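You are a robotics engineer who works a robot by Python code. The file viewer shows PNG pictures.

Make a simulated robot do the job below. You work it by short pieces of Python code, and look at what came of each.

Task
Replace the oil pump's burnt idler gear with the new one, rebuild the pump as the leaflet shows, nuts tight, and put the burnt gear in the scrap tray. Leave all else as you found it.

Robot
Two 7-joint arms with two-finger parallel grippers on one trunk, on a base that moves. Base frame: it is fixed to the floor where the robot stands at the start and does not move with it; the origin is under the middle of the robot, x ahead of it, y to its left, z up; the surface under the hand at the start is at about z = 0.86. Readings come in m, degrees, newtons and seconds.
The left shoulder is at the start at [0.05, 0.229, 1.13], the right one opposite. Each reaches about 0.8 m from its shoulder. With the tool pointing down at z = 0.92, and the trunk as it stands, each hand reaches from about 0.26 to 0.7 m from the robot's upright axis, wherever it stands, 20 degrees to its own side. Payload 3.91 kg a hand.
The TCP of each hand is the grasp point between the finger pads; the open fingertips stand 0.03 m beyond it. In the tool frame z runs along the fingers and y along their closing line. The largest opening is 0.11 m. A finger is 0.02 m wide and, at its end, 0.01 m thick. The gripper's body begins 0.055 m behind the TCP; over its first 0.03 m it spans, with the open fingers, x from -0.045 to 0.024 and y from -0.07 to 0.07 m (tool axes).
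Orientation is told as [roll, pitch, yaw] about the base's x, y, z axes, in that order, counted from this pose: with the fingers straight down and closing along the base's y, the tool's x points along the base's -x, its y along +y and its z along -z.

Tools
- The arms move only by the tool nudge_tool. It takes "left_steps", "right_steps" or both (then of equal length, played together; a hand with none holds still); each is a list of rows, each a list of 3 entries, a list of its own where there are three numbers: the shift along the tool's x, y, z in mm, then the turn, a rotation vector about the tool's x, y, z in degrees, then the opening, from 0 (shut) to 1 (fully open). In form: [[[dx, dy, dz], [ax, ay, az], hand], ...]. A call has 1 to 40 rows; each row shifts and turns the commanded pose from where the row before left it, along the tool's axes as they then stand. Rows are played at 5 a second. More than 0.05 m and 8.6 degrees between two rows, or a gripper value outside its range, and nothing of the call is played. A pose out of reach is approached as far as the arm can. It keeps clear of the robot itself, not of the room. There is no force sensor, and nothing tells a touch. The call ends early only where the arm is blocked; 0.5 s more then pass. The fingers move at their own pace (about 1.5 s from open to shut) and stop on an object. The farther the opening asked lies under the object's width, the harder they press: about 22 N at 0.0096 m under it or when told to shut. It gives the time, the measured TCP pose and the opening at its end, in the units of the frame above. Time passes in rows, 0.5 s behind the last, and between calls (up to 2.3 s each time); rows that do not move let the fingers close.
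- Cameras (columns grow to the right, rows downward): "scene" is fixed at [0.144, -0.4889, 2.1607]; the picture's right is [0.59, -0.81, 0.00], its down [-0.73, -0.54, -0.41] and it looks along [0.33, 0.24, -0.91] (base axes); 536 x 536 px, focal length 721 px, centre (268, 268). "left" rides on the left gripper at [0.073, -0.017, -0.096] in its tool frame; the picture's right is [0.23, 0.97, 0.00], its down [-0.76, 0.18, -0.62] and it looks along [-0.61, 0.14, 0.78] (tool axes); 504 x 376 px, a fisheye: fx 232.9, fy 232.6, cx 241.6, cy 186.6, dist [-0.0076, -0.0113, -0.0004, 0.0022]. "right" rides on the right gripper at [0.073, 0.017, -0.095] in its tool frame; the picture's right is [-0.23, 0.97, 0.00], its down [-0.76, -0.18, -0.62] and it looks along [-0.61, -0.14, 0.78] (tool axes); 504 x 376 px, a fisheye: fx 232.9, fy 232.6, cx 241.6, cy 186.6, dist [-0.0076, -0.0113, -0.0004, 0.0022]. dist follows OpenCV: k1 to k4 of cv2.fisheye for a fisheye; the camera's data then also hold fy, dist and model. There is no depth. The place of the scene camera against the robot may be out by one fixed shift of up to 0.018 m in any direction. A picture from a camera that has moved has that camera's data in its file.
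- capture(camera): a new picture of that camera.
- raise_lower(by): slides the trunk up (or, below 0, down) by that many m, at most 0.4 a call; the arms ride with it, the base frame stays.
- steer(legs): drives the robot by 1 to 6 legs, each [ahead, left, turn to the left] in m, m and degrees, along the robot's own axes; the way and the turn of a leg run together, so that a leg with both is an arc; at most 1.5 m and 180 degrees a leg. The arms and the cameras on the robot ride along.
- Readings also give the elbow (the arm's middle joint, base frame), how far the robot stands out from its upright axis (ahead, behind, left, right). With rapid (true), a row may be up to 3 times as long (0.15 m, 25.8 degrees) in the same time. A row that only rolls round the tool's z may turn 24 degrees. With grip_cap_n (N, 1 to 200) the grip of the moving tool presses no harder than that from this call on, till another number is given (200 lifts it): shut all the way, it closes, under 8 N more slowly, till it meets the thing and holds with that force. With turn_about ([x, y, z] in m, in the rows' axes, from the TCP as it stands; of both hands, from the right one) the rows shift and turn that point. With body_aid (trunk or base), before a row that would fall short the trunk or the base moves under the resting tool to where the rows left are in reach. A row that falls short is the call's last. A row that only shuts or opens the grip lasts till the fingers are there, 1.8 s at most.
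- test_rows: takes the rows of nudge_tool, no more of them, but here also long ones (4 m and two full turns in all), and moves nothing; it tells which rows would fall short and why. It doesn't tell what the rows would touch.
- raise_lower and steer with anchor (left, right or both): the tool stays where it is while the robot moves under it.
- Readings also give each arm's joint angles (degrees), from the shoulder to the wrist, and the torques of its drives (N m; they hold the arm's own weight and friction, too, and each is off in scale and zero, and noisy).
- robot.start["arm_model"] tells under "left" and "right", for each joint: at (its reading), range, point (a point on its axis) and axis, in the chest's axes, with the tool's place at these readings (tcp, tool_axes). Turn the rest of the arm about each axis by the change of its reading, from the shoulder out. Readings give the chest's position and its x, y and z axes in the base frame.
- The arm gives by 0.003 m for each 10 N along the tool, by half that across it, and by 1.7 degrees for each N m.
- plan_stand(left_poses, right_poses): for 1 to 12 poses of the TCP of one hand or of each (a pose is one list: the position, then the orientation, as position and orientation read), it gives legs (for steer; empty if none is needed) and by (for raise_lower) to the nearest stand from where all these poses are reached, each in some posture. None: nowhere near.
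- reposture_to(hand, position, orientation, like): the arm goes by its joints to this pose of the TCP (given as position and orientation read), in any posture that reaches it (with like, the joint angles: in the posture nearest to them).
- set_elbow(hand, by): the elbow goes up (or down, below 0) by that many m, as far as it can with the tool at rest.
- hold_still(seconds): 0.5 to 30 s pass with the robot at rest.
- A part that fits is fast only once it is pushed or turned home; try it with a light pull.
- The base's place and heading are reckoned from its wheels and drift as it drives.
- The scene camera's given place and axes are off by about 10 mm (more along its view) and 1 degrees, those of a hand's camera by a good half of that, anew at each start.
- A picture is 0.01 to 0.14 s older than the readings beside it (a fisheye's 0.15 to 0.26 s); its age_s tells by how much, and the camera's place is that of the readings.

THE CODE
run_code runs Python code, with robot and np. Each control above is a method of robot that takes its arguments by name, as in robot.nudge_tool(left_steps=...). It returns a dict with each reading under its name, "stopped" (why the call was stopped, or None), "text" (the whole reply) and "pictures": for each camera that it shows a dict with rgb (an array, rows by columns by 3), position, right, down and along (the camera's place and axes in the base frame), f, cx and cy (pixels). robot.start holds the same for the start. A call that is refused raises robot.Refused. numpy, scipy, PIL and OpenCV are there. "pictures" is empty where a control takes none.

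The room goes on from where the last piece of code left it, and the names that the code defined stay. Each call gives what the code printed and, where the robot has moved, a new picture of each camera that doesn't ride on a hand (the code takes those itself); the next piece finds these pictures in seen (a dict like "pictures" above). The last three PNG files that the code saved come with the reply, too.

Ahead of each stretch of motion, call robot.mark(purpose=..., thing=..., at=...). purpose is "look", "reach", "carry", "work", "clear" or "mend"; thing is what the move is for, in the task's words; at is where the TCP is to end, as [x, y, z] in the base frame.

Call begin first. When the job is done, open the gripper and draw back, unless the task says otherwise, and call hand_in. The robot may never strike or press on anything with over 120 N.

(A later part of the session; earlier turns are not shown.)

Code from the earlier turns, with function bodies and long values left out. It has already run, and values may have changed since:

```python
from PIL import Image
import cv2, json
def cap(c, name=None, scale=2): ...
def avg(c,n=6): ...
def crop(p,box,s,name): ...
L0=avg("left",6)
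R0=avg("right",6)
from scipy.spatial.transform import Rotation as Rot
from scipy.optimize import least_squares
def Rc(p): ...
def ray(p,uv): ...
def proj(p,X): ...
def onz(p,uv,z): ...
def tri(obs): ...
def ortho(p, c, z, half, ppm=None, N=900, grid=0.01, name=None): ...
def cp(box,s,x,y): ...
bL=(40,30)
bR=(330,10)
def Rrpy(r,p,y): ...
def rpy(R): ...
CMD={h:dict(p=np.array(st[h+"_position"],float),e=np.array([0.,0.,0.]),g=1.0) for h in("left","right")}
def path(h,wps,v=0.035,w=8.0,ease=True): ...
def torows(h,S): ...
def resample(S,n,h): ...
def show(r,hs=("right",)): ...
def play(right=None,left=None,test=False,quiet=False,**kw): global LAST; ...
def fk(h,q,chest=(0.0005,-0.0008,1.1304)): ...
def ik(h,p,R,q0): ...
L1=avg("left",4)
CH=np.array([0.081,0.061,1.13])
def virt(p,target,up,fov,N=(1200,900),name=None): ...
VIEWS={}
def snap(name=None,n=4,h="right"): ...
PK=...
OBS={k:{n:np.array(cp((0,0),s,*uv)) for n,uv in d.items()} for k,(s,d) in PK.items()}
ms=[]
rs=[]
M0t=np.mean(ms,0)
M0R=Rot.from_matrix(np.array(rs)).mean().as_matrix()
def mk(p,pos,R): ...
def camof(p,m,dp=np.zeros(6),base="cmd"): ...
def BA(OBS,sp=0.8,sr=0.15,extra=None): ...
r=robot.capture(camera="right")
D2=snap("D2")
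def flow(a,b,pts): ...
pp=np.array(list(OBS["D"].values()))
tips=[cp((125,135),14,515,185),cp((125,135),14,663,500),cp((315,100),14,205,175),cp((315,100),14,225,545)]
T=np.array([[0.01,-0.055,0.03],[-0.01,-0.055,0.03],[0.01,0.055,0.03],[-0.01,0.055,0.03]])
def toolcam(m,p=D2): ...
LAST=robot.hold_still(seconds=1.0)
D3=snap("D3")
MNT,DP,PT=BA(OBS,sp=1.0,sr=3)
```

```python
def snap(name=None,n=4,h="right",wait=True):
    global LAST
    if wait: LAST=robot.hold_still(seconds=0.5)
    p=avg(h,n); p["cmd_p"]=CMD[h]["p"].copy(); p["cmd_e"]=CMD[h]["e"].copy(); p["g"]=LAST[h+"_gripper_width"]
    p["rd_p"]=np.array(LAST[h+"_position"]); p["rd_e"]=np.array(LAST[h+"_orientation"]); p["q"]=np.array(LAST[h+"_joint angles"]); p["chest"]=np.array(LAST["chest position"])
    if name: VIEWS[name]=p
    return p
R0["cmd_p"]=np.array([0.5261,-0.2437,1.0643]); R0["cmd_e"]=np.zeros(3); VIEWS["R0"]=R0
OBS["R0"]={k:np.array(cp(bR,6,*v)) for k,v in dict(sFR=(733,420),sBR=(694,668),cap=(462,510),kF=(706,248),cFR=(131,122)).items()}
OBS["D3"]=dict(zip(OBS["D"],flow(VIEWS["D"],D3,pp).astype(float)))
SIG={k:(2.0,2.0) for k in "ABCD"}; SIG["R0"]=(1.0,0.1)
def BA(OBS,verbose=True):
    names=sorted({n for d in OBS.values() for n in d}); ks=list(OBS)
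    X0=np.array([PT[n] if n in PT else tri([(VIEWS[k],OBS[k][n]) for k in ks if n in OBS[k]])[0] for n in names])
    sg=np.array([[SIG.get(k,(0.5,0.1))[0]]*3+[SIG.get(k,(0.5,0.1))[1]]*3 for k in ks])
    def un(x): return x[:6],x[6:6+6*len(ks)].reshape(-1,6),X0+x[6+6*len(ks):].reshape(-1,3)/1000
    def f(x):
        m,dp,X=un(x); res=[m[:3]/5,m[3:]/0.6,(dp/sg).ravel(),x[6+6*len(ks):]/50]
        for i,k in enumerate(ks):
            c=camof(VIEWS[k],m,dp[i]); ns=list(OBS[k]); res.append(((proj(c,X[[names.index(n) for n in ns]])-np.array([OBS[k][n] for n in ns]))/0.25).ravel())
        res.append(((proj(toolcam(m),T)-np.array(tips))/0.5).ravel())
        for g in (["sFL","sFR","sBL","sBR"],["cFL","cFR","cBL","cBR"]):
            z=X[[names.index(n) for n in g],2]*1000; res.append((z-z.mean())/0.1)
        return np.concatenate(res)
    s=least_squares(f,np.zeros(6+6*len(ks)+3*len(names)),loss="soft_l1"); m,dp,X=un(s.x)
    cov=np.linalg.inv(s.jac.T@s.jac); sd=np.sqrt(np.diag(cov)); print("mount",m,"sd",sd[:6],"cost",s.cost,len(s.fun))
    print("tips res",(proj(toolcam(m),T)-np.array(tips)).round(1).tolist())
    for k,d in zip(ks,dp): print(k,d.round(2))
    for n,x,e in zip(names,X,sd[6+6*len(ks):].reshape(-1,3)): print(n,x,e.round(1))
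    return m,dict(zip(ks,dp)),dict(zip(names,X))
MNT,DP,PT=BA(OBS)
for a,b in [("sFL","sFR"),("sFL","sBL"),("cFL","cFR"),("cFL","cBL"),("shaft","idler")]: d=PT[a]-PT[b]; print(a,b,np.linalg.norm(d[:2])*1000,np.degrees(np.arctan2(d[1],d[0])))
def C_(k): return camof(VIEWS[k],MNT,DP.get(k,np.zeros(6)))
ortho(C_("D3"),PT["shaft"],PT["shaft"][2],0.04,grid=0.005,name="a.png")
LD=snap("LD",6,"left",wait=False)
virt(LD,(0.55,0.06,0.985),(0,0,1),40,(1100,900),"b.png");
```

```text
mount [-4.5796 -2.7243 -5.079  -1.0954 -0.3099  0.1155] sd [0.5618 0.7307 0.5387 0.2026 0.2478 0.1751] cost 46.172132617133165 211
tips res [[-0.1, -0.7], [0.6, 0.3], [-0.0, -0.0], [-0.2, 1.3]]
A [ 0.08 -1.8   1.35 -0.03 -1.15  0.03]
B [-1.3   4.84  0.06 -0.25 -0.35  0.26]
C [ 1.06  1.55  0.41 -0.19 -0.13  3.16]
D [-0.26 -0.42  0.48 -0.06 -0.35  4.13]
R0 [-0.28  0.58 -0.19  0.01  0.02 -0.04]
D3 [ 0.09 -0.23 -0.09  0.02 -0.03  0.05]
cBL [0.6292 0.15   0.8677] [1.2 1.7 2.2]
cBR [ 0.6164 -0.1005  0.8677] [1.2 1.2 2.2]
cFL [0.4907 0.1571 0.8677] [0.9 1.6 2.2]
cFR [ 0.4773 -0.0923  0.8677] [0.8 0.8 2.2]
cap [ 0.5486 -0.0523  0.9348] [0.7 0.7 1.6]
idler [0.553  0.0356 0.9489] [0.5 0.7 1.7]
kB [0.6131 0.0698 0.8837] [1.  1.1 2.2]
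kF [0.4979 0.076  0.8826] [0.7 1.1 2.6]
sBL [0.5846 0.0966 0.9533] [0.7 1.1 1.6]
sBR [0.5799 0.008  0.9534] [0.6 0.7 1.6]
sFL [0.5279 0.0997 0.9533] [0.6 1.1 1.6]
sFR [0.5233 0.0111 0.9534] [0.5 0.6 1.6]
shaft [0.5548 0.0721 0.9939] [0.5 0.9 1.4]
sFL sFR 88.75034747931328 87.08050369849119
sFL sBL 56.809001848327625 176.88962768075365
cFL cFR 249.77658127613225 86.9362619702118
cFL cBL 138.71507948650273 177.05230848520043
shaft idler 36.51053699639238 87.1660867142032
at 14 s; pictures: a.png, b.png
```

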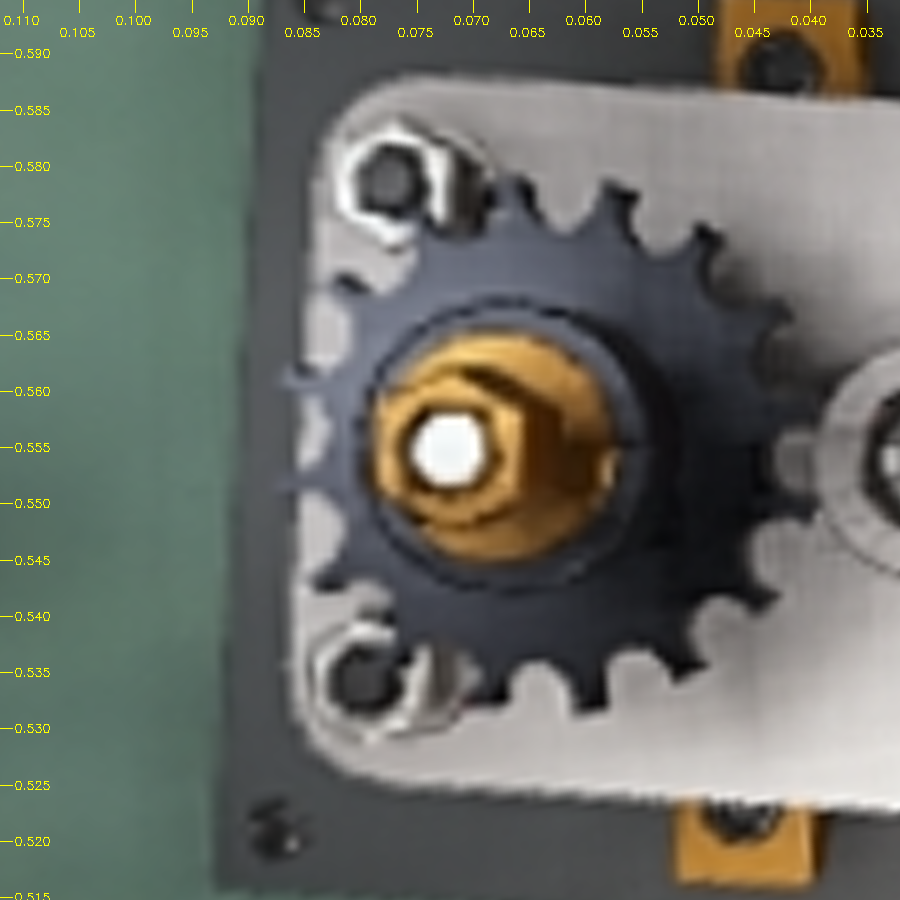

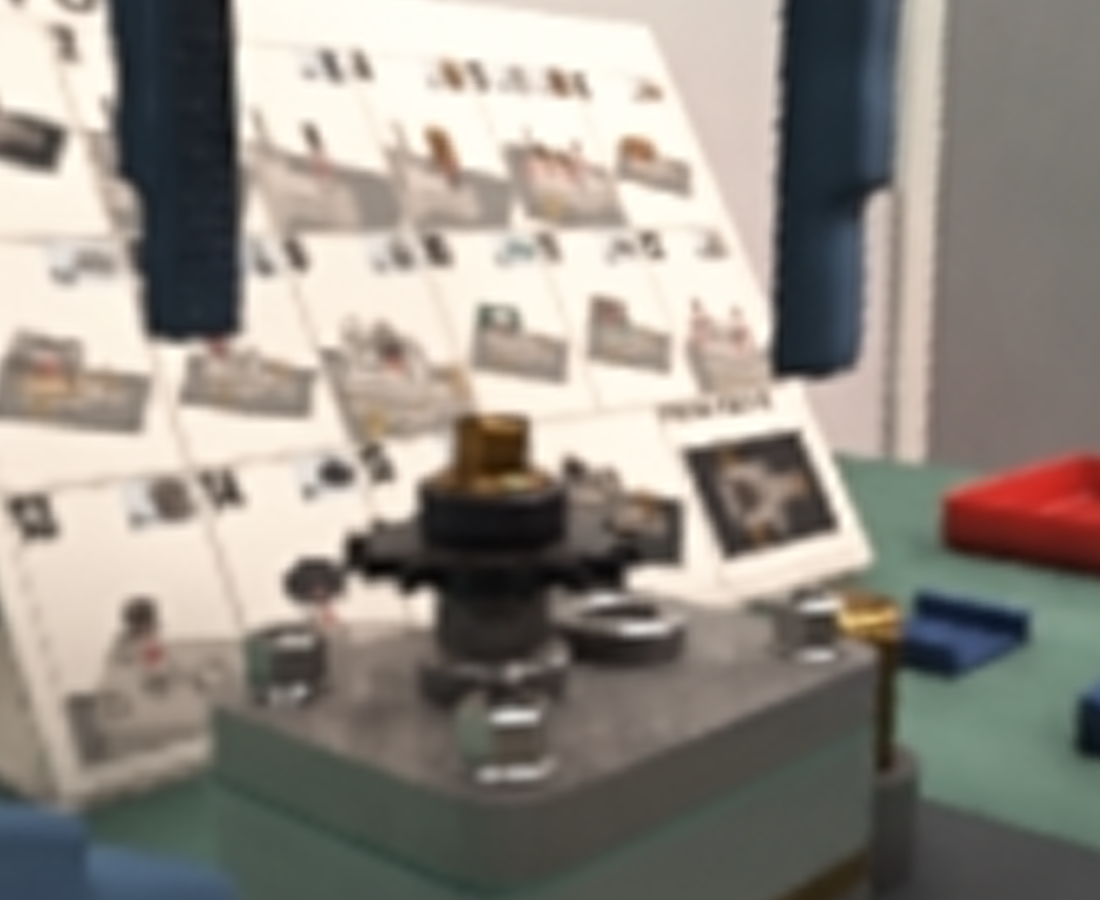

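```python
crop(LD,(120,0,330,180),6,"a.png")
ns=list(PT); print(dict(zip(ns,((proj(LD,np.array([PT[n] for n in ns]))-np.array([120,0])+.5)*6).round(0).tolist())))
Rt=Rrpy(*CMD["right"]["e"]); TW=CMD["right"]["p"]+T@Rt.T; print(TW,((proj(LD,TW)-np.array([120,0])+.5)*6).round(0))
```

```text
{'cBL': [813.0, 1089.0], 'cBR': [574.0, 379.0], 'cFL': [1194.0, 711.0], 'cFR': [745.0, 10.0], 'cap': [448.0, 251.0], 'idler': [444.0, 462.0], 'kB': [676.0, 769.0], 'kF': [907.0, 405.0], 'sBL': [440.0, 781.0], 'sBR': [379.0, 481.0], 'sFL': [518.0, 576.0], 'sFR': [440.0, 283.0], 'shaft': [239.0, 582.0]}
[[0.6087 0.0816 1.01  ]
 [0.6035 0.1009 1.01  ]
 [0.5025 0.0531 1.01  ]
 [0.4973 0.0724 1.01  ]] [[139. 813.]
 [146. 874.]
 [180. 283.]
 [187. 314.]]
at 14 s; pictures: a.png
```

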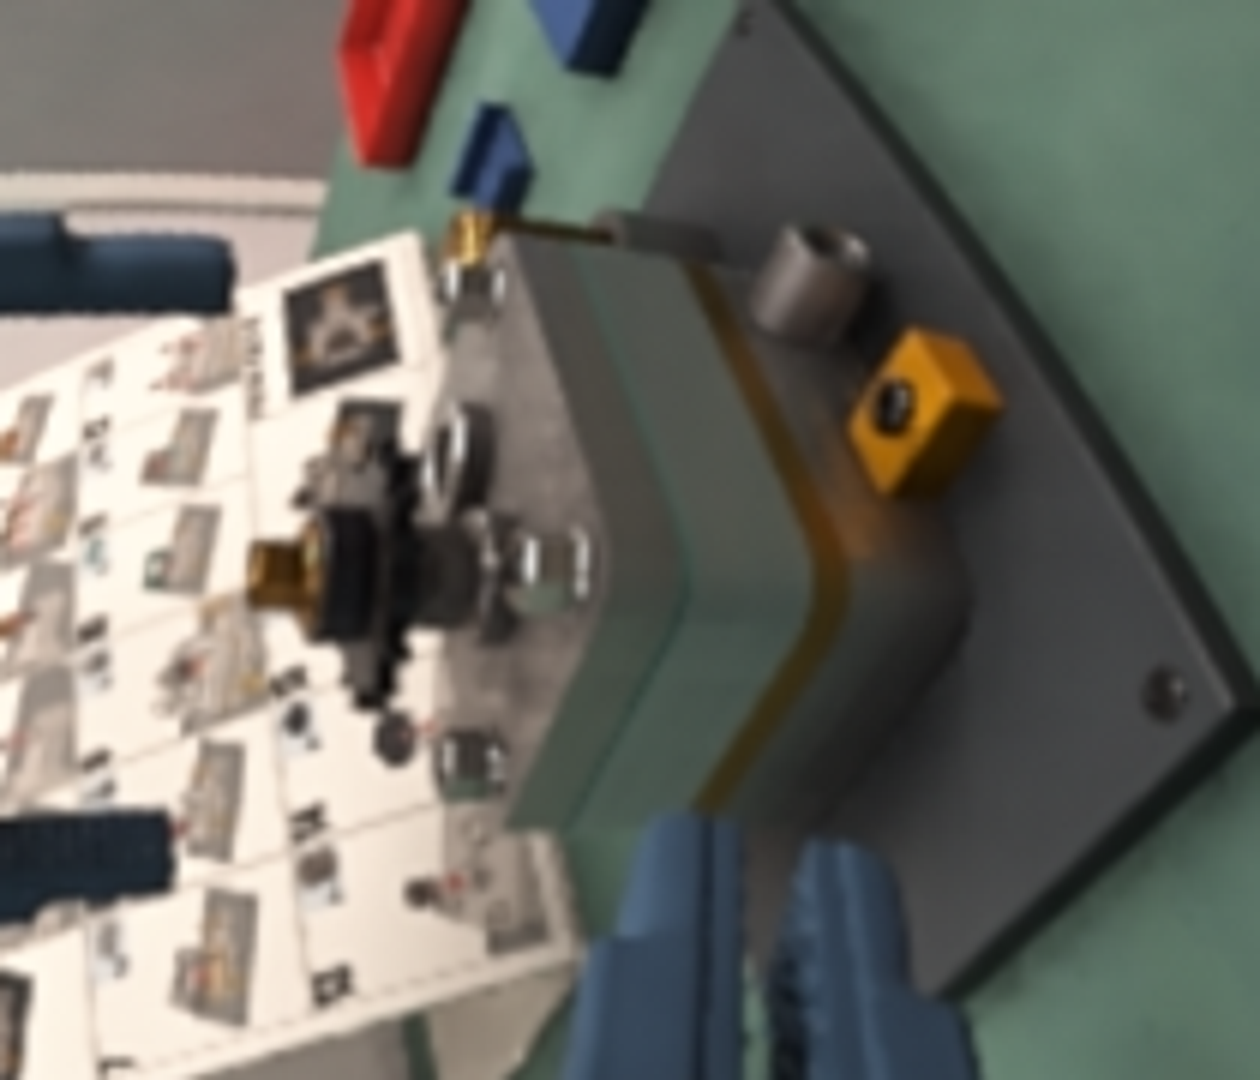

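```python
LP={k:np.array(cp((120,0),6,*v)) for k,v in dict(shaft=(254,573),sFL=(522,571),sFR=(449,290),sBL=(445,765),cFL=(1160,692),kF=(888,405),cFR=(742,22)).items()}
LT={0:cp((120,0),6,168,810),1:cp((120,0),6,176,860),3:cp((120,0),6,232,312)}
def fitcam(p,X,UV,sp=6,sr=0.8,sig=0.4):
    def mkc(x): return mk(p,np.array(p["position"])+x[:3]/1000,Rot.from_rotvec(np.radians(x[3:])).as_matrix()@Rc(p))
    s=least_squares(lambda x:np.r_[x[:3]/sp,x[3:]/sr,((proj(mkc(x),X)-UV)/sig).ravel()],np.zeros(6),loss="soft_l1")
    c=mkc(s.x); return c,s.x,proj(c,X)-UV
LC,x,res=fitcam(LD,np.array([PT[k] for k in LP]),np.array(list(LP.values()))); print(x,res.round(1).tolist())
print(((proj(LC,TW)-np.array([120,0])+.5)*6).round(0))
def onvert(c,uv,xy):
    d=ray(c,uv); o=np.array(c["position"]); t=((np.array(xy[:2])-o[:2])@d[:2])/(d[:2]@d[:2]); return o+t*d
for i,uv in LT.items(): print(i,onvert(LC,uv,TW[i]),TW[i])
for n,uv in dict(top=(254,573),flangetop=(303,573),hubtop=(322,573)).items(): print(n,onvert(LC,cp((120,0),6,*uv),PT["shaft"]))
```

```text
[-7.7144 10.5963  3.4697 -0.2168 -0.2268  0.0211] [[0.1, 0.2], [-0.2, -0.5], [-0.4, -0.1], [0.2, -0.1], [-0.0, 0.2], [0.6, 0.1], [-0.1, 0.1]]
[[158. 796.]
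 [165. 852.]
 [201. 290.]
 [208. 321.]]
0 [0.6108 0.0842 1.0077] [0.6087 0.0816 1.01  ]
1 [0.6046 0.1023 1.0077] [0.6035 0.1009 1.01  ]
3 [0.496  0.0717 1.0061] [0.4973 0.0724 1.01  ]
top [0.5546 0.0719 0.994 ]
flangetop [0.5546 0.072  0.9844]
hubtop [0.5546 0.072  0.9807]
at 14 s; pictures: none, as the robot has not moved
```

```python
im=np.hstack([np.array(Image.fromarray(L1["rgb"]).crop((135,110,185,170)).resize((600,720),Image.BICUBIC)),np.array(Image.fromarray(L1["rgb"]).crop((305,145,355,205)).resize((600,720),Image.BICUBIC))])
Image.fromarray(np.clip(im*1.5,0,255).astype(np.uint8)).save("a.png")
crop(L1,(10,0,200,120),7,"b.png")
```

```text
at 14 s; pictures: a.png, b.png
```

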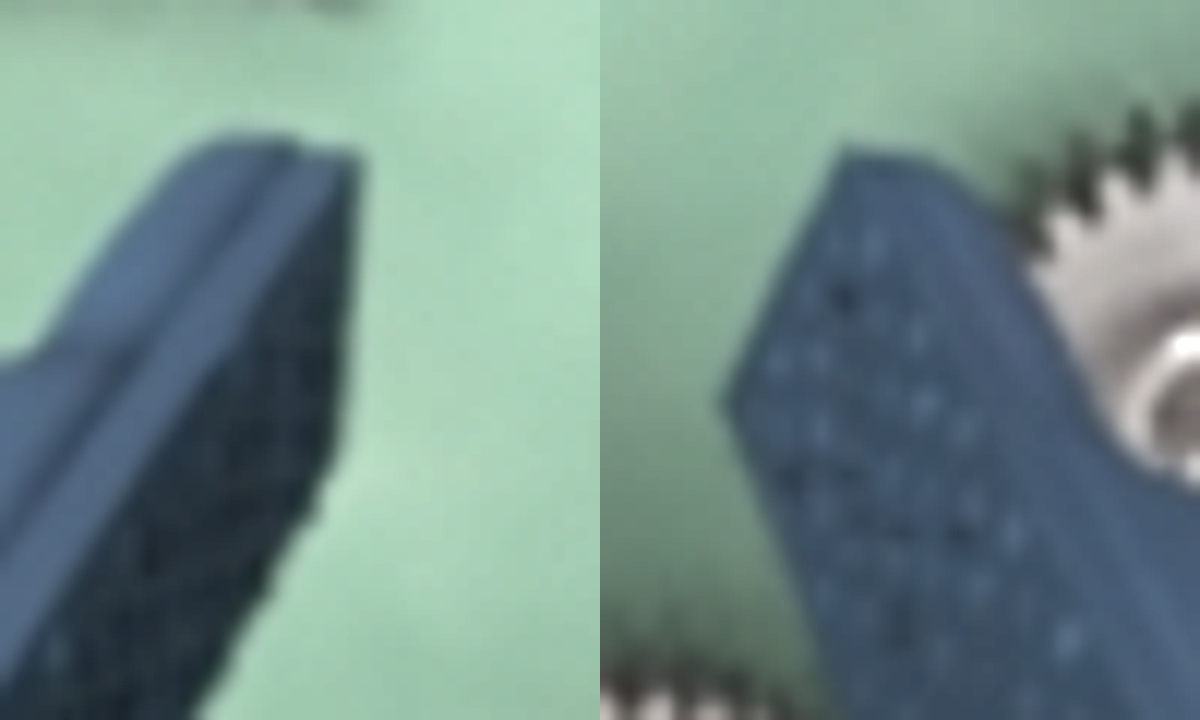

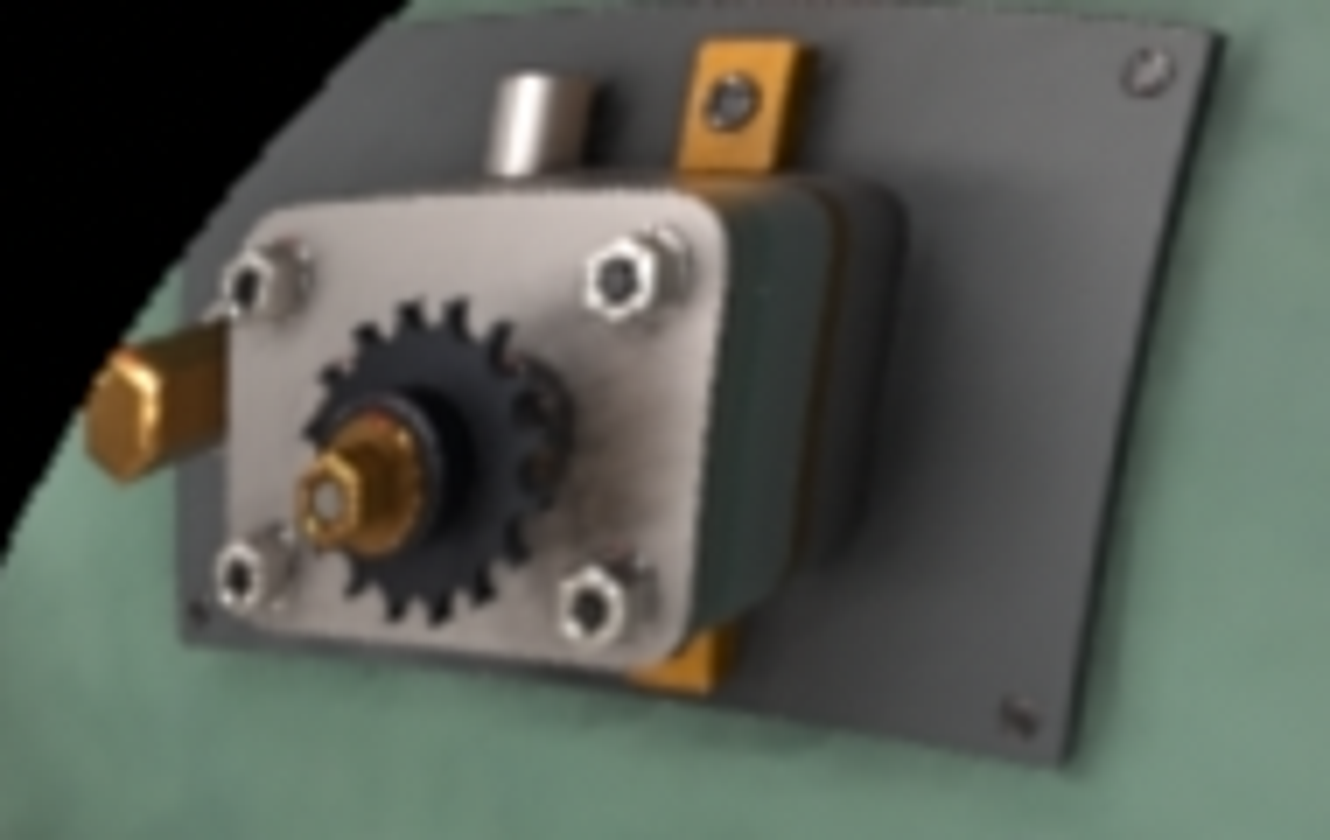

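```python
tipsL=[cp((135,110),12,363,152),cp((135,110),12,340,455),cp((305,145),12,843-600,147),cp((305,145),12,720-600,402)]
ML0R=np.diag([1,-1,1])@M0R@np.diag([-1,1,1]); ML0t=np.array([0.073,-0.017,-0.096])
M0t=np.array([0.073,0.017,-0.0953])
L0["cmd_p"]=np.array([0.5012,0.2094,1.0831]); L0["cmd_e"]=np.array([0,0,0.05]); VIEWS["L0"]=L0
L1["cmd_p"]=np.array([0.5822,0.2704,1.0831]); L1["cmd_e"]=np.array([0,0,0.05]); VIEWS["L1"]=L1
OBS["L0"]={k:np.array(cp(bL,6,*v)) for k,v in dict(shaft=(381,688),sFR=(232,425),sFL=(602,483),sBR=(243,660),cap=(92,478),kF=(635,243),cFL=(996,245),cFR=(132,145),cBL=(886,745)).items()}
OBS["L1"]={k:np.array(cp((10,0),7,*v)) for k,v in dict(shaft=(325,500),sFR=(246,289),sFL=(618,278),sBR=(239,577),sBL=(589,609),kF=(733,101),cFL=(1147,72),cBL=(1019,716)).items()}
OBS["LD"]=LP; SIG["L0"]=(1.0,0.1); SIG["L1"]=(2.0,0.3); SIG["LD"]=(0.7,0.15)
def camof(p,m,dp=np.zeros(6),h="right"):
    P=p["cmd_p"]+dp[:3]/1000; R=Rot.from_rotvec(np.radians(dp[3:])).as_matrix()@Rrpy(*p["cmd_e"])
    t0,R0_=(M0t,M0R) if h=="right" else (ML0t,ML0R)
    return mk(p,P+R@(t0+m[:3]/1000),R@R0_@Rot.from_rotvec(np.radians(m[3:])).as_matrix())
def toolcam(m,h="right"):
    t0,R0_=(M0t,M0R) if h=="right" else (ML0t,ML0R)
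    return mk(D2,t0+m[:3]/1000,R0_@Rot.from_rotvec(np.radians(m[3:])).as_matrix())
def hand(k): return "left" if k[0]=="L" else "right"
XTRA=[("LD","D3",[0,1,3],np.array([LT[0],LT[1],LT[3]]))]
def BA(OBS,verbose=True):
    names=sorted({n for d in OBS.values() for n in d}); ks=list(OBS); nk=len(ks)
    X0=np.array([PT[n] if n in PT else tri([(C_(k),OBS[k][n]) for k in ks if n in OBS[k]])[0] for n in names])
    sg=np.array([[SIG.get(k,(0.5,0.1))[0]]*3+[SIG.get(k,(0.5,0.1))[1]]*3 for k in ks])
    def un(x): return {"right":x[:6],"left":x[6:12]},x[12:15],x[15:15+6*nk].reshape(-1,6),X0+x[15+6*nk:].reshape(-1,3)/1000
    def f(x):
        m,t,dp,X=un(x); res=[x[:3]/5,x[3:6]/0.6,x[6:9]/5,x[9:12]/0.6,t/np.array([1,0.3,0.7]),(dp/sg).ravel(),x[15+6*nk:]/50]
        Tt=T+np.sign(T)*t/1000; cams={}
        for i,k in enumerate(ks):
            c=cams[k]=camof(VIEWS[k],m[hand(k)],dp[i],hand(k)); ns=list(OBS[k]); res.append(((proj(c,X[[names.index(n) for n in ns]])-np.array([OBS[k][n] for n in ns]))/(0.25 if hand(k)=="right" else 0.4)).ravel())
        res.append(((proj(toolcam(m["right"]),Tt)-np.array(tips))/0.5).ravel())
        res.append(((proj(toolcam(m["left"],"left"),Tt)-np.array(tipsL))/0.5).ravel())
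        for kl,kr,idx,uv in XTRA:
            d=dp[ks.index(kr)]; p=VIEWS[kr]; W=p["cmd_p"]+d[:3]/1000+Tt[idx]@(Rot.from_rotvec(np.radians(d[3:])).as_matrix()@Rrpy(*p["cmd_e"])).T
            res.append(((proj(cams[kl],W)-uv)/0.5).ravel())
        for g in (["sFL","sFR","sBL","sBR"],["cFL","cFR","cBL","cBR"]):
            z=X[[names.index(n) for n in g],2]*1000; res.append((z-z.mean())/0.1)
        return np.concatenate(res)
    s=least_squares(f,np.zeros(15+6*nk+3*len(names)),loss="soft_l1"); m,t,dp,X=un(s.x)
    cov=np.linalg.inv(s.jac.T@s.jac); sd=np.sqrt(np.diag(cov)); print("mount",m,"tip",t,"\nsd",sd[:15].round(2),"cost",s.cost,len(s.fun))
    print("tail res",s.fun[-30:-8].round(1))
    for k,d in zip(ks,dp): print(k,d.round(2))
    for n,x,e in zip(names,X,sd[15+6*nk:].reshape(-1,3)): print(n,x,e.round(1))
    return m,dict(zip(ks,dp)),dict(zip(names,X))
MNT,DP,PT=BA(OBS)
def C_(k): return camof(VIEWS[k],MNT[hand(k)],DP.get(k,np.zeros(6)),hand(k))
for a,b in [("sFL","sFR"),("sFL","sBL"),("cFL","cFR"),("cFL","cBL"),("shaft","idler")]: d=PT[a]-PT[b]; print(a,b,np.linalg.norm(d[:2])*1000,np.degrees(np.arctan2(d[1],d[0])))
```

```text
mount {'right': array([-3.7003, -3.1929, -5.7781, -0.9973, -0.1124,  0.3376]), 'left': array([ 1.3954, -2.2501, -9.5437,  0.1149, -0.1225, -0.336 ])} tip [-0.4272  0.5681 -0.1751] 
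sd [0.62 0.59 1.09 0.18 0.19 0.13 0.73 0.64 1.17 0.19 0.19 0.14 0.15 0.35 0.63] cost 56.57959715101829 300
tail res [-0.2 -0.   0.2 -0.3  0.1  0.4 -0.2  0.2 -0.4  0.3  0.1  0.1  0.1 -0.2 -0.2 -0.4  0.5 -1.7  0.5  0.2 -0.6  1. ]
A [ 1.81 -2.6   1.26 -0.42 -0.84  0.04]
B [-1.11  1.9  -0.11 -0.37  0.28  0.26]
C [-0.13  0.17  0.11  0.03  0.23  3.2 ]
D [-0.42 -0.48  0.63 -0.04 -0.34  4.2 ]
R0 [ 0.18  1.36 -0.3   0.02  0.01 -0.07]
D3 [-0.04 -0.27  0.05  0.02 -0.04  0.11]
L0 [ 0.54  0.32  0.5  -0.03 -0.02 -0.  ]
L1 [-1.39 -1.61 -0.39 -0.15 -0.02 -0.05]
LD [-0.09  0.14 -0.41  0.17  0.05 -0.06]
cBL [0.6272 0.147  0.873 ] [0.8 0.6 0.9]
cBR [ 0.6146 -0.0996  0.8731] [0.8 1.3 0.9]
cFL [0.4908 0.1542 0.8731] [0.6 0.6 0.9]
cFR [ 0.4774 -0.092   0.8731] [0.7 1.1 0.9]
cap [ 0.5482 -0.0523  0.9386] [0.6 0.9 0.9]
idler [0.5527 0.0347 0.953 ] [0.4 0.6 0.9]
kB [0.6116 0.0682 0.8887] [0.7 0.6 1.1]
kF [0.498  0.0744 0.8885] [0.6 0.6 1. ]
sBL [0.5838 0.0947 0.9574] [0.5 0.5 0.7]
sBR [0.5792 0.0075 0.9575] [0.5 0.7 0.7]
sFL [0.528  0.0979 0.9575] [0.5 0.5 0.7]
sFR [0.5235 0.0105 0.9575] [0.5 0.7 0.7]
shaft [0.5547 0.0706 0.9975] [0.4 0.5 0.7]
sFL sFR 87.51703376338259 87.03500403580692
sFL sBL 55.92538704028502 176.7953910781391
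cFL cFR 246.62323340861917 86.88104987117413
cFL cBL 136.61147736143735 176.9382148012381
shaft idler 36.01718782591384 86.78927503066598
at 14 s; pictures: none, as the robot has not moved
```

```python
def draw(im,c,half,pts,col=(255,0,0),closed=True):
    N=im.shape[0]; s=2*half/N; P=np.array([[(c[1]+half-p[1])/s-.5,(c[0]+half-p[0])/s-.5] for p in pts])
    cv2.polylines(im,[np.int32(P*16)],closed,col,1,cv2.LINE_AA,4)
def hexpts(c,af,a): return [np.array(c[:2])+af/np.sqrt(3)*np.array([np.cos(t),np.sin(t)]) for t in np.radians(a+30+60*np.arange(6))]  # a: direction of a flat's normal
def circ(c,r,n=48): return [np.array(c[:2])+r*np.array([np.cos(t),np.sin(t)]) for t in np.linspace(0,2*np.pi,n,endpoint=False)]
def tiles(ims,cols,name):
    while len(ims)%cols: ims.append(np.zeros_like(ims[0]))
    Image.fromarray(np.vstack([np.hstack(ims[i:i+cols]) for i in range(0,len(ims),cols)])).save(name)
ims=[]
for n in ["shaft","sFL","sFR","sBL","sBR"]:
    for k in ["A","B","C","D3"]:
        im=ortho(C_(k),PT[n],PT[n][2],0.014,N=280,grid=0); draw(im,PT[n],0.014,circ(PT[n],0.0003)); cv2.putText(im,n+" "+k,(4,14),0,0.5,(255,255,0),1); ims.append(im)
tiles(ims,4,"a.png")
```

```text
at 14 s; pictures: a.png
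```

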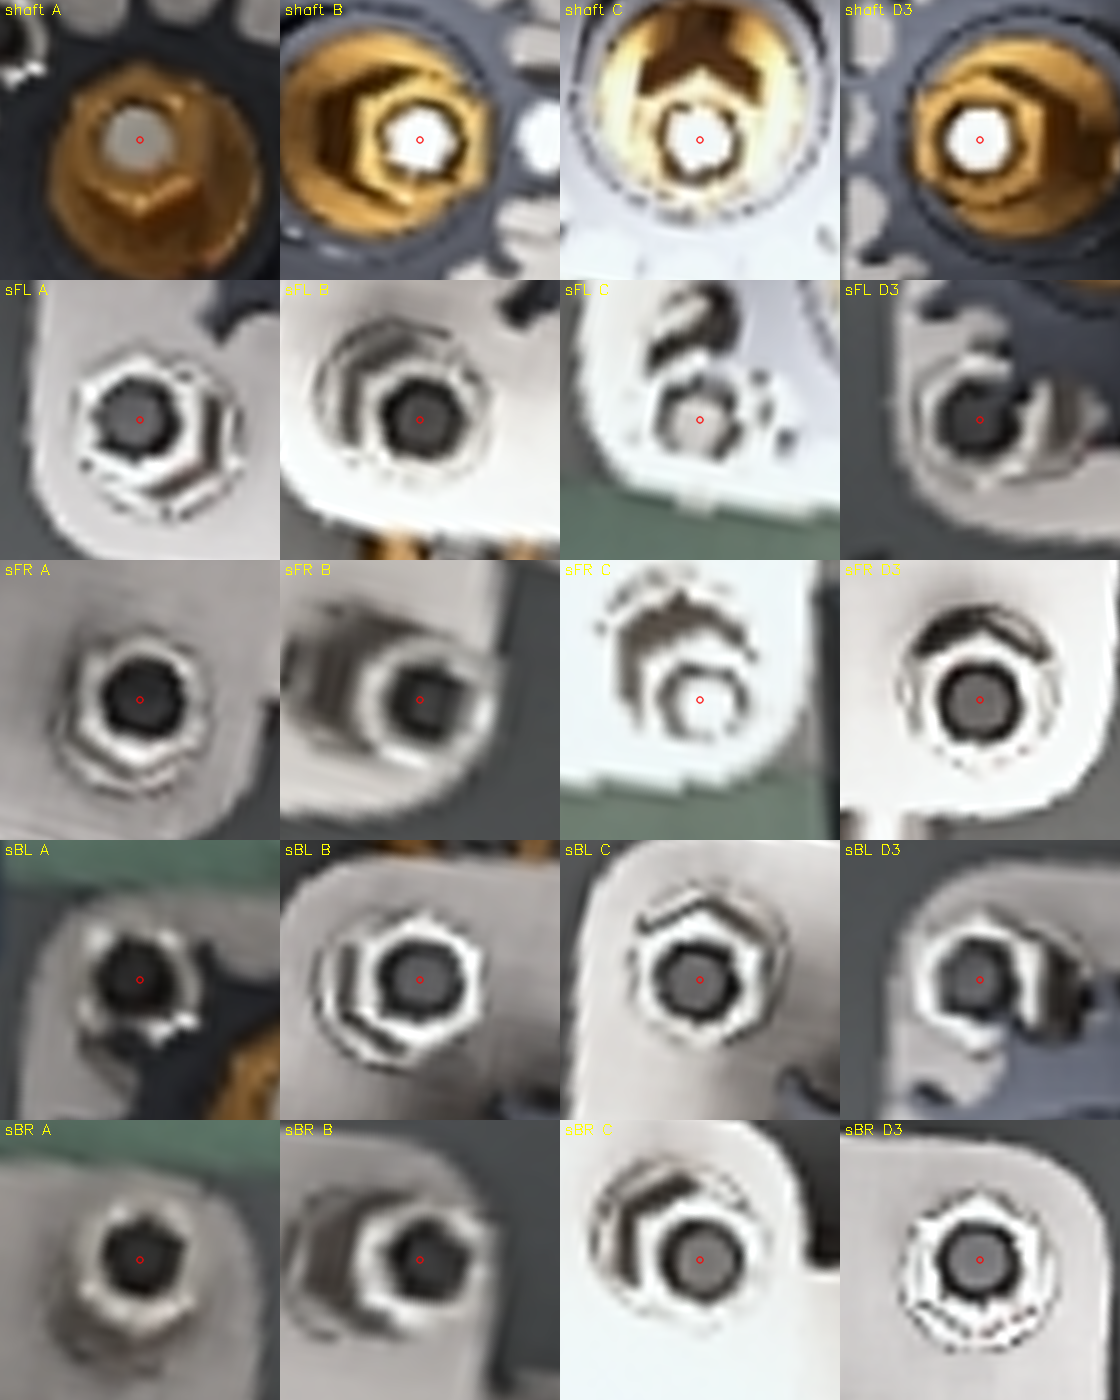

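```python
YAW=-3.1
SH=PT["shaft"][:2].copy()
def P3(xy,z): return np.array([xy[0],xy[1],z])
robot.mark(purpose="reach",thing="brass sprocket nut",at=list(P3(SH,1.020)))
play(right=path("right",[(P3(SH,1.031),(0,0,YAW-240),0.22,0.003),(P3(SH,1.020),None,0.22,0.004)]))
def look(name,c=None,z=None,half=0.03,fov=26,marks=None,lt=None):
    p=snap(name); l=snap("L"+name,4,"left",wait=False); show(LAST)
    cam=C_(name); lc=camof(l,MNT["left"],DP["LD"],"left")
    tip=CMD["right"]["p"]+np.array([0,0,-0.03]); c=tip if c is None else np.array(c)
    a=virt(cam,c,(0,0,1),fov*1.5,(750,750)); b=virt(lc,c if lt is None else lt,(0,0,1),fov,(750,750))
    tiles([a,b],2,"a.png"); return cam,lc
cam,lc=look("g1")
im=ortho(cam,SH,0.9975,0.025,N=700,grid=0.005); draw(im,SH,0.025,hexpts(SH,0.013,90+YAW)); Image.fromarray(im).save("b.png")
```

```text
right t 16.1 pos [0.553, 0.0705, 1.0182] err mm [-1.7 -0.1 -1.8] ori [-0.2, 0.0, 116.9] cmd [   0.     0.  -243.1] w 0.0241 
   q [112.3, 8.6, -106.2, 80.2, -66.0, 82.0, 129.7] tq [13.79, 1.92, 8.5, -2.83, -0.02, 0.02, 0.05]  
right t 16.6 pos [0.5531, 0.0705, 1.0182] err mm [-1.6 -0.1 -1.8] ori [-0.2, 0.0, 116.9] cmd [   0.     0.  -243.1] w 0.0241 
   q [112.3, 8.6, -106.2, 80.2, -66.0, 82.0, 129.7] tq [14.32, 1.92, 8.4, -3.23, 0.02, 0.09, -0.01]
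at 17 s; pictures: scene, a.png, b.png
```

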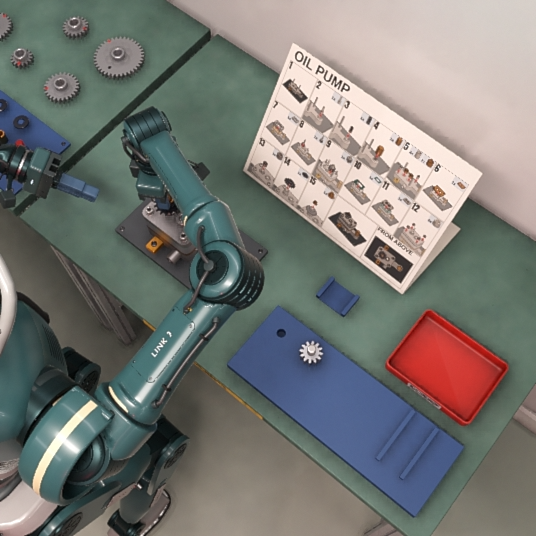

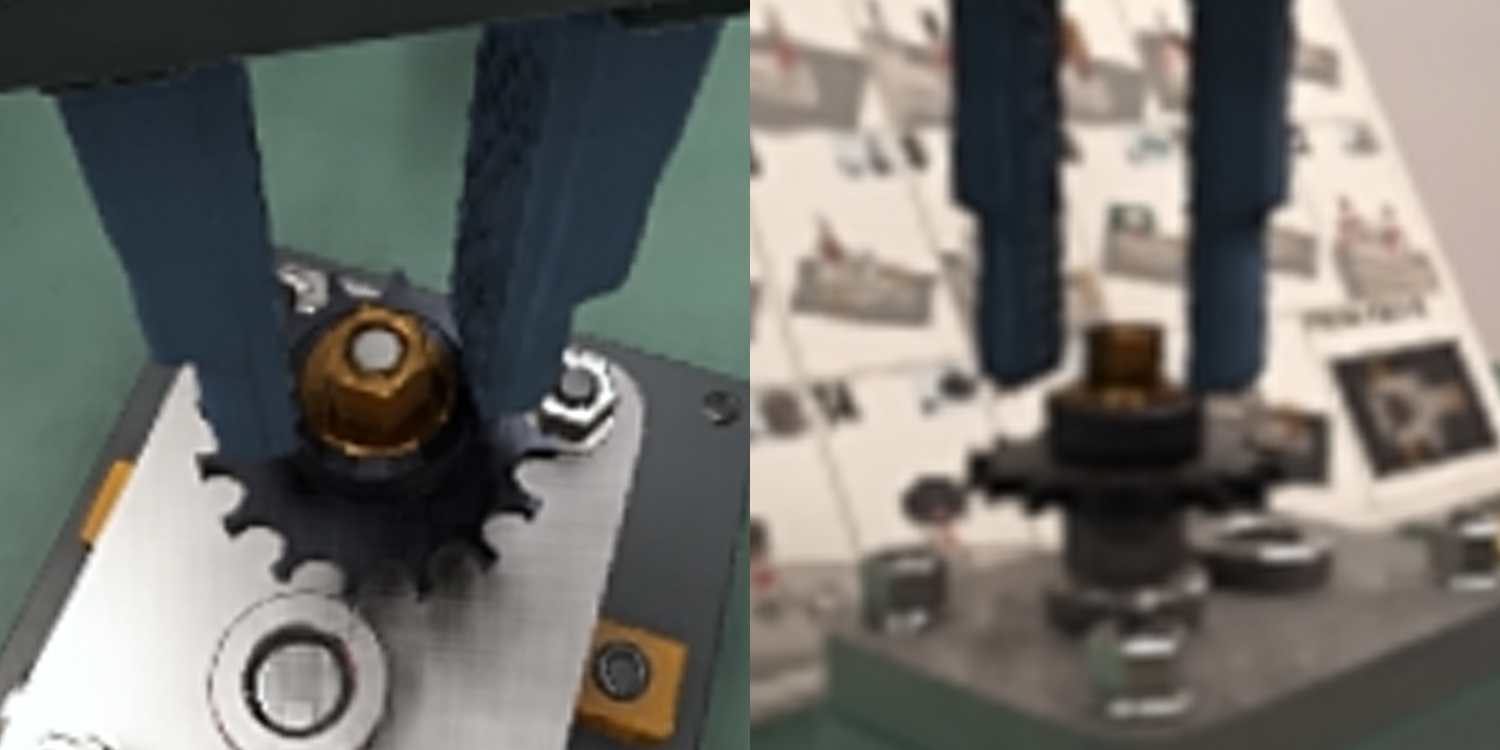

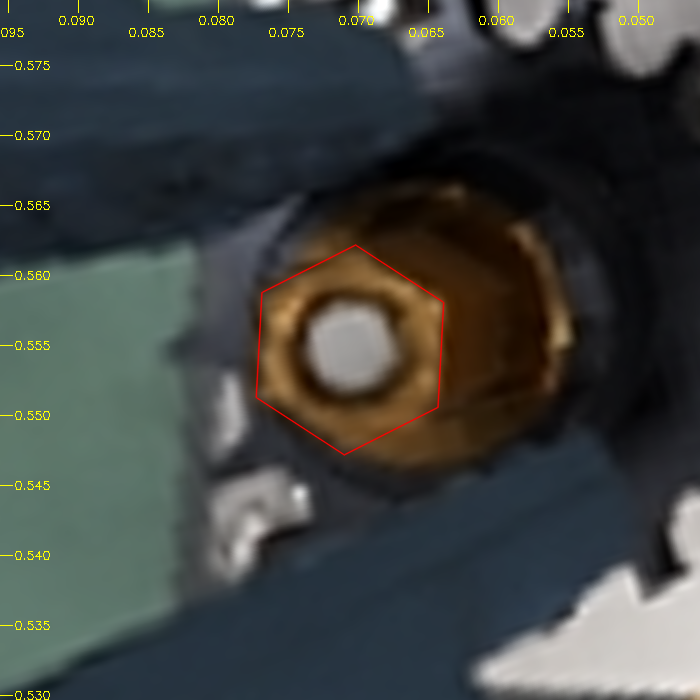

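```python
robot.mark(purpose="work",thing="brass sprocket nut",at=list(P3(SH,1.0203)))
play(right=path("right",[(None,None,0.0)]))
play(right=path("right",[(P3(SH,1.0203),(0,0,YAW-160),0.0)],w=8.1))
cam,lc=look("g2")
im=ortho(cam,SH,0.9975,0.035,N=700,grid=0.005); draw(im,SH,0.035,hexpts(SH,0.013,90+YAW+80))
tiles([im,ortho(cam,SH,0.975,0.035,N=700,grid=0.005),ortho(C_("g1"),SH,0.975,0.035,N=700,grid=0.005)],3,"b.png")
```

```text
right t 17.4 pos [0.553, 0.0704, 1.0182] err mm [-1.7 -0.2 -1.8] ori [-0.2, 0.0, 116.9] cmd [   0.     0.  -243.1] w 0.0126 
   q [112.3, 8.7, -106.2, 80.2, -66.0, 82.0, 129.8] tq [14.22, 2.0, 8.53, -3.12, 0.02, 0.04, -0.02]  
right t 20.4 pos [0.555, 0.0705, 1.0199] err mm [ 0.3 -0.1 -0.4] ori [0.0, 0.0, -163.0] cmd [   0.     0.  -163.1] w 0.0126 
   q [106.6, 9.8, -98.2, 80.0, -72.9, 87.9, 51.7] tq [16.97, 1.7, 11.29, -3.23, 0.02, 0.15, -0.01]  
right t 21.0 pos [0.555, 0.0705, 1.0203] err mm [ 0.3 -0.1  0. ] ori [0.0, -0.1, -163.1] cmd [   0.     0.  -163.1] w 0.0126 
   q [106.6, 9.8, -98.2, 79.9, -72.8, 88.0, 51.7] tq [16.47, 1.43, 10.83, -3.13, -0.06, 0.02, -0.02]
at 21 s; pictures: scene, a.png
```

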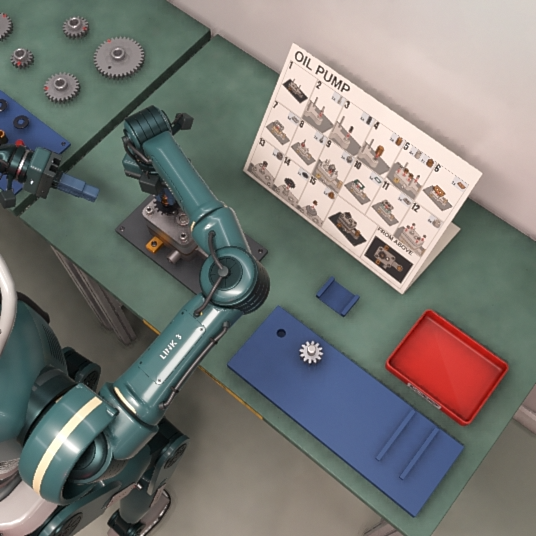

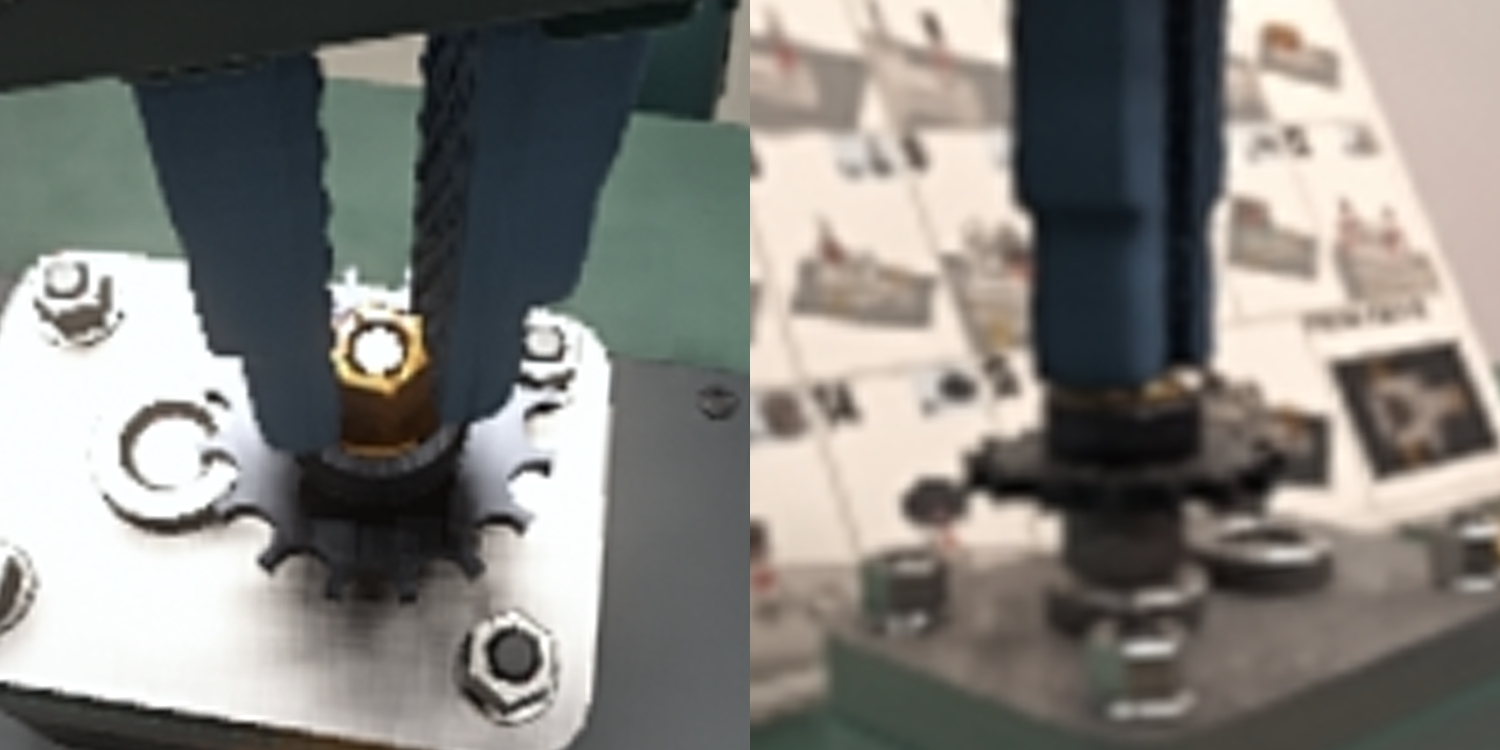

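```python
play(right=path("right",[(P3(SH,1.0213),None,0.0),(None,(0,0,YAW+30),0.0)]))
cam,lc=look("g3")
def lzoom(names,c,fov=12,N=500,name="b.png",cols=3):
    tiles([virt(camof(VIEWS["L"+n],MNT["left"],DP["LD"],"left"),c,(0,0,1),fov,(N,N)) for n in names],cols,name)
lzoom(["g1","g2","g3"],P3(SH,0.985),14)
```

```text
right t 23.5 pos [0.5557, 0.0707, 1.0205] err mm [ 1.   0.1 -0.8] ori [0.0, 0.0, 27.0] cmd [ 0.   0.  26.9] w 0.0126 
   q [98.5, 10.3, -87.3, 80.2, -82.4, 95.5, -136.6] tq [15.61, 0.14, 10.43, -0.72, 0.2, 0.04, 0.02]  
right t 24.0 pos [0.5556, 0.0711, 1.0202] err mm [ 0.9  0.5 -1.1] ori [-0.3, 0.0, 27.1] cmd [ 0.   0.  26.9] w 0.0126 
   q [98.6, 10.2, -87.5, 80.2, -82.6, 95.4, -136.5] tq [16.21, -0.12, 10.98, -0.57, 0.36, -0.02, 0.05]
at 24 s; pictures: scene, a.png, b.png
```

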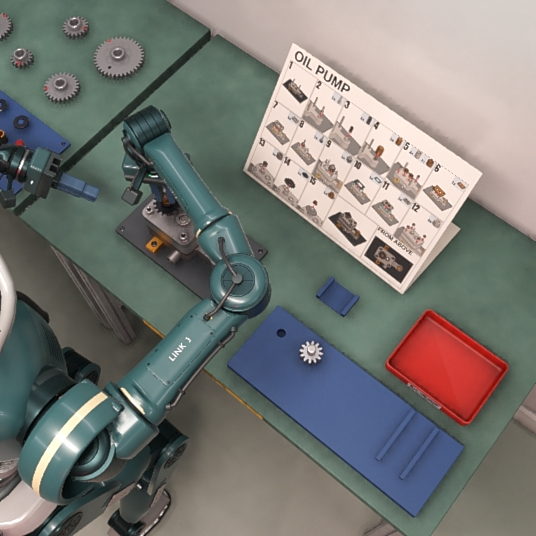

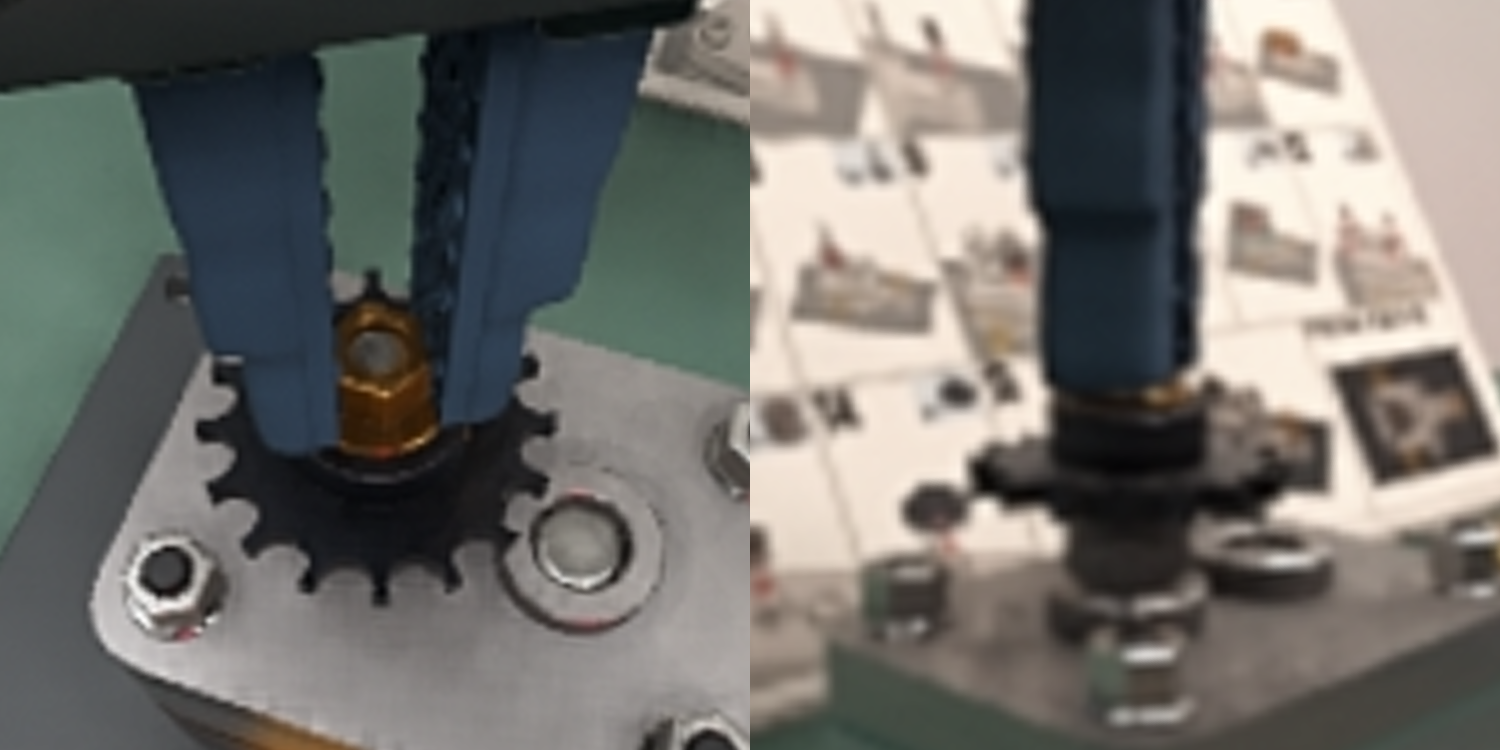

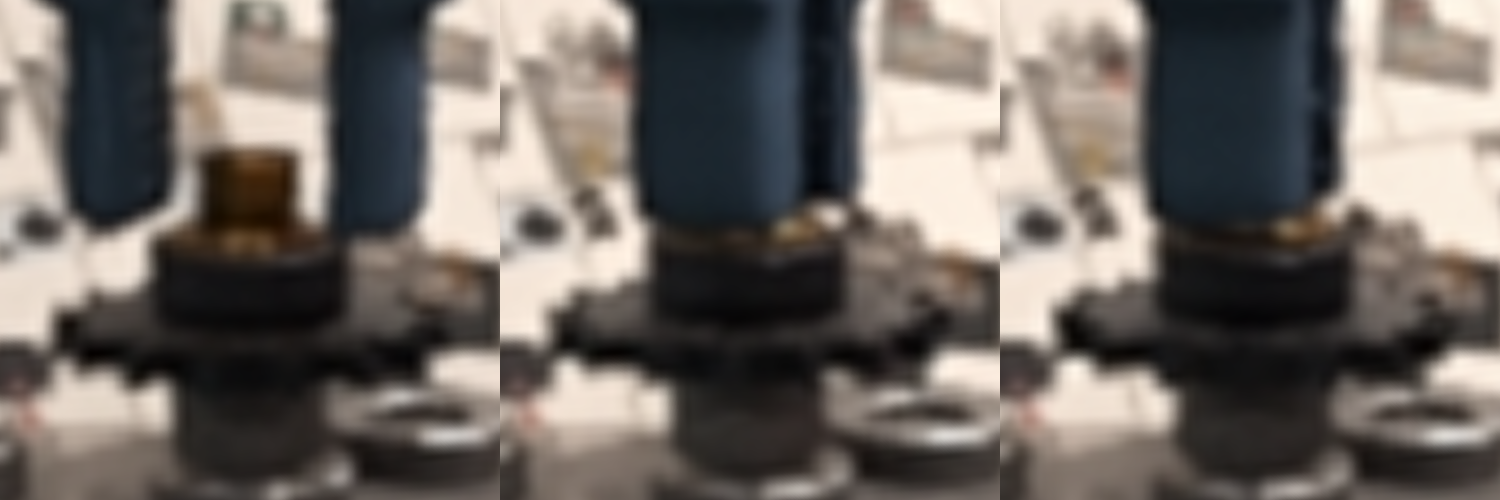

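```python
for k in ["D3","g1","g2","g3"]:
    p=VIEWS[k]; P,Q,_=fk("right",p["q"],CH); print(k,((P-p["cmd_p"])*1000).round(2),rpy(Q).round(2),p["chest"])
tiles([ortho(C_(k),SH,0.976,0.035,N=500,grid=0.01) for k in ["D3","g1","g3"]],3,"a.png")
ims=[]
for k in ["g1","g2","g3"]:
    for n in ["shaft","idler","sFL","sBL","sFR"]:
        im=ortho(C_(k),PT[n],PT[n][2],0.014,N=280,grid=0); draw(im,PT[n],0.014,circ(PT[n],0.004)); cv2.putText(im,n+" "+k,(4,14),0,0.5,(255,255,0),1); ims.append(im)
tiles(ims,5,"b.png")
```

```text
D3 [0.01 0.23 0.52] [ -0.16  -0.04 104.95] [0.0812 0.06   1.1292]
g1 [-0.29  1.29 -0.74] [ -0.17  -0.02 117.07] [0.0812 0.06   1.1292]
g2 [-0.35  0.31 -0.3 ] [   0.02   -0.23 -163.1 ] [0.0814 0.06   1.1292]
g3 [ 0.33  0.53 -3.53] [-0.22 -0.18 27.03] [0.0815 0.0606 1.1339]
at 24 s; pictures: a.png, b.png
```

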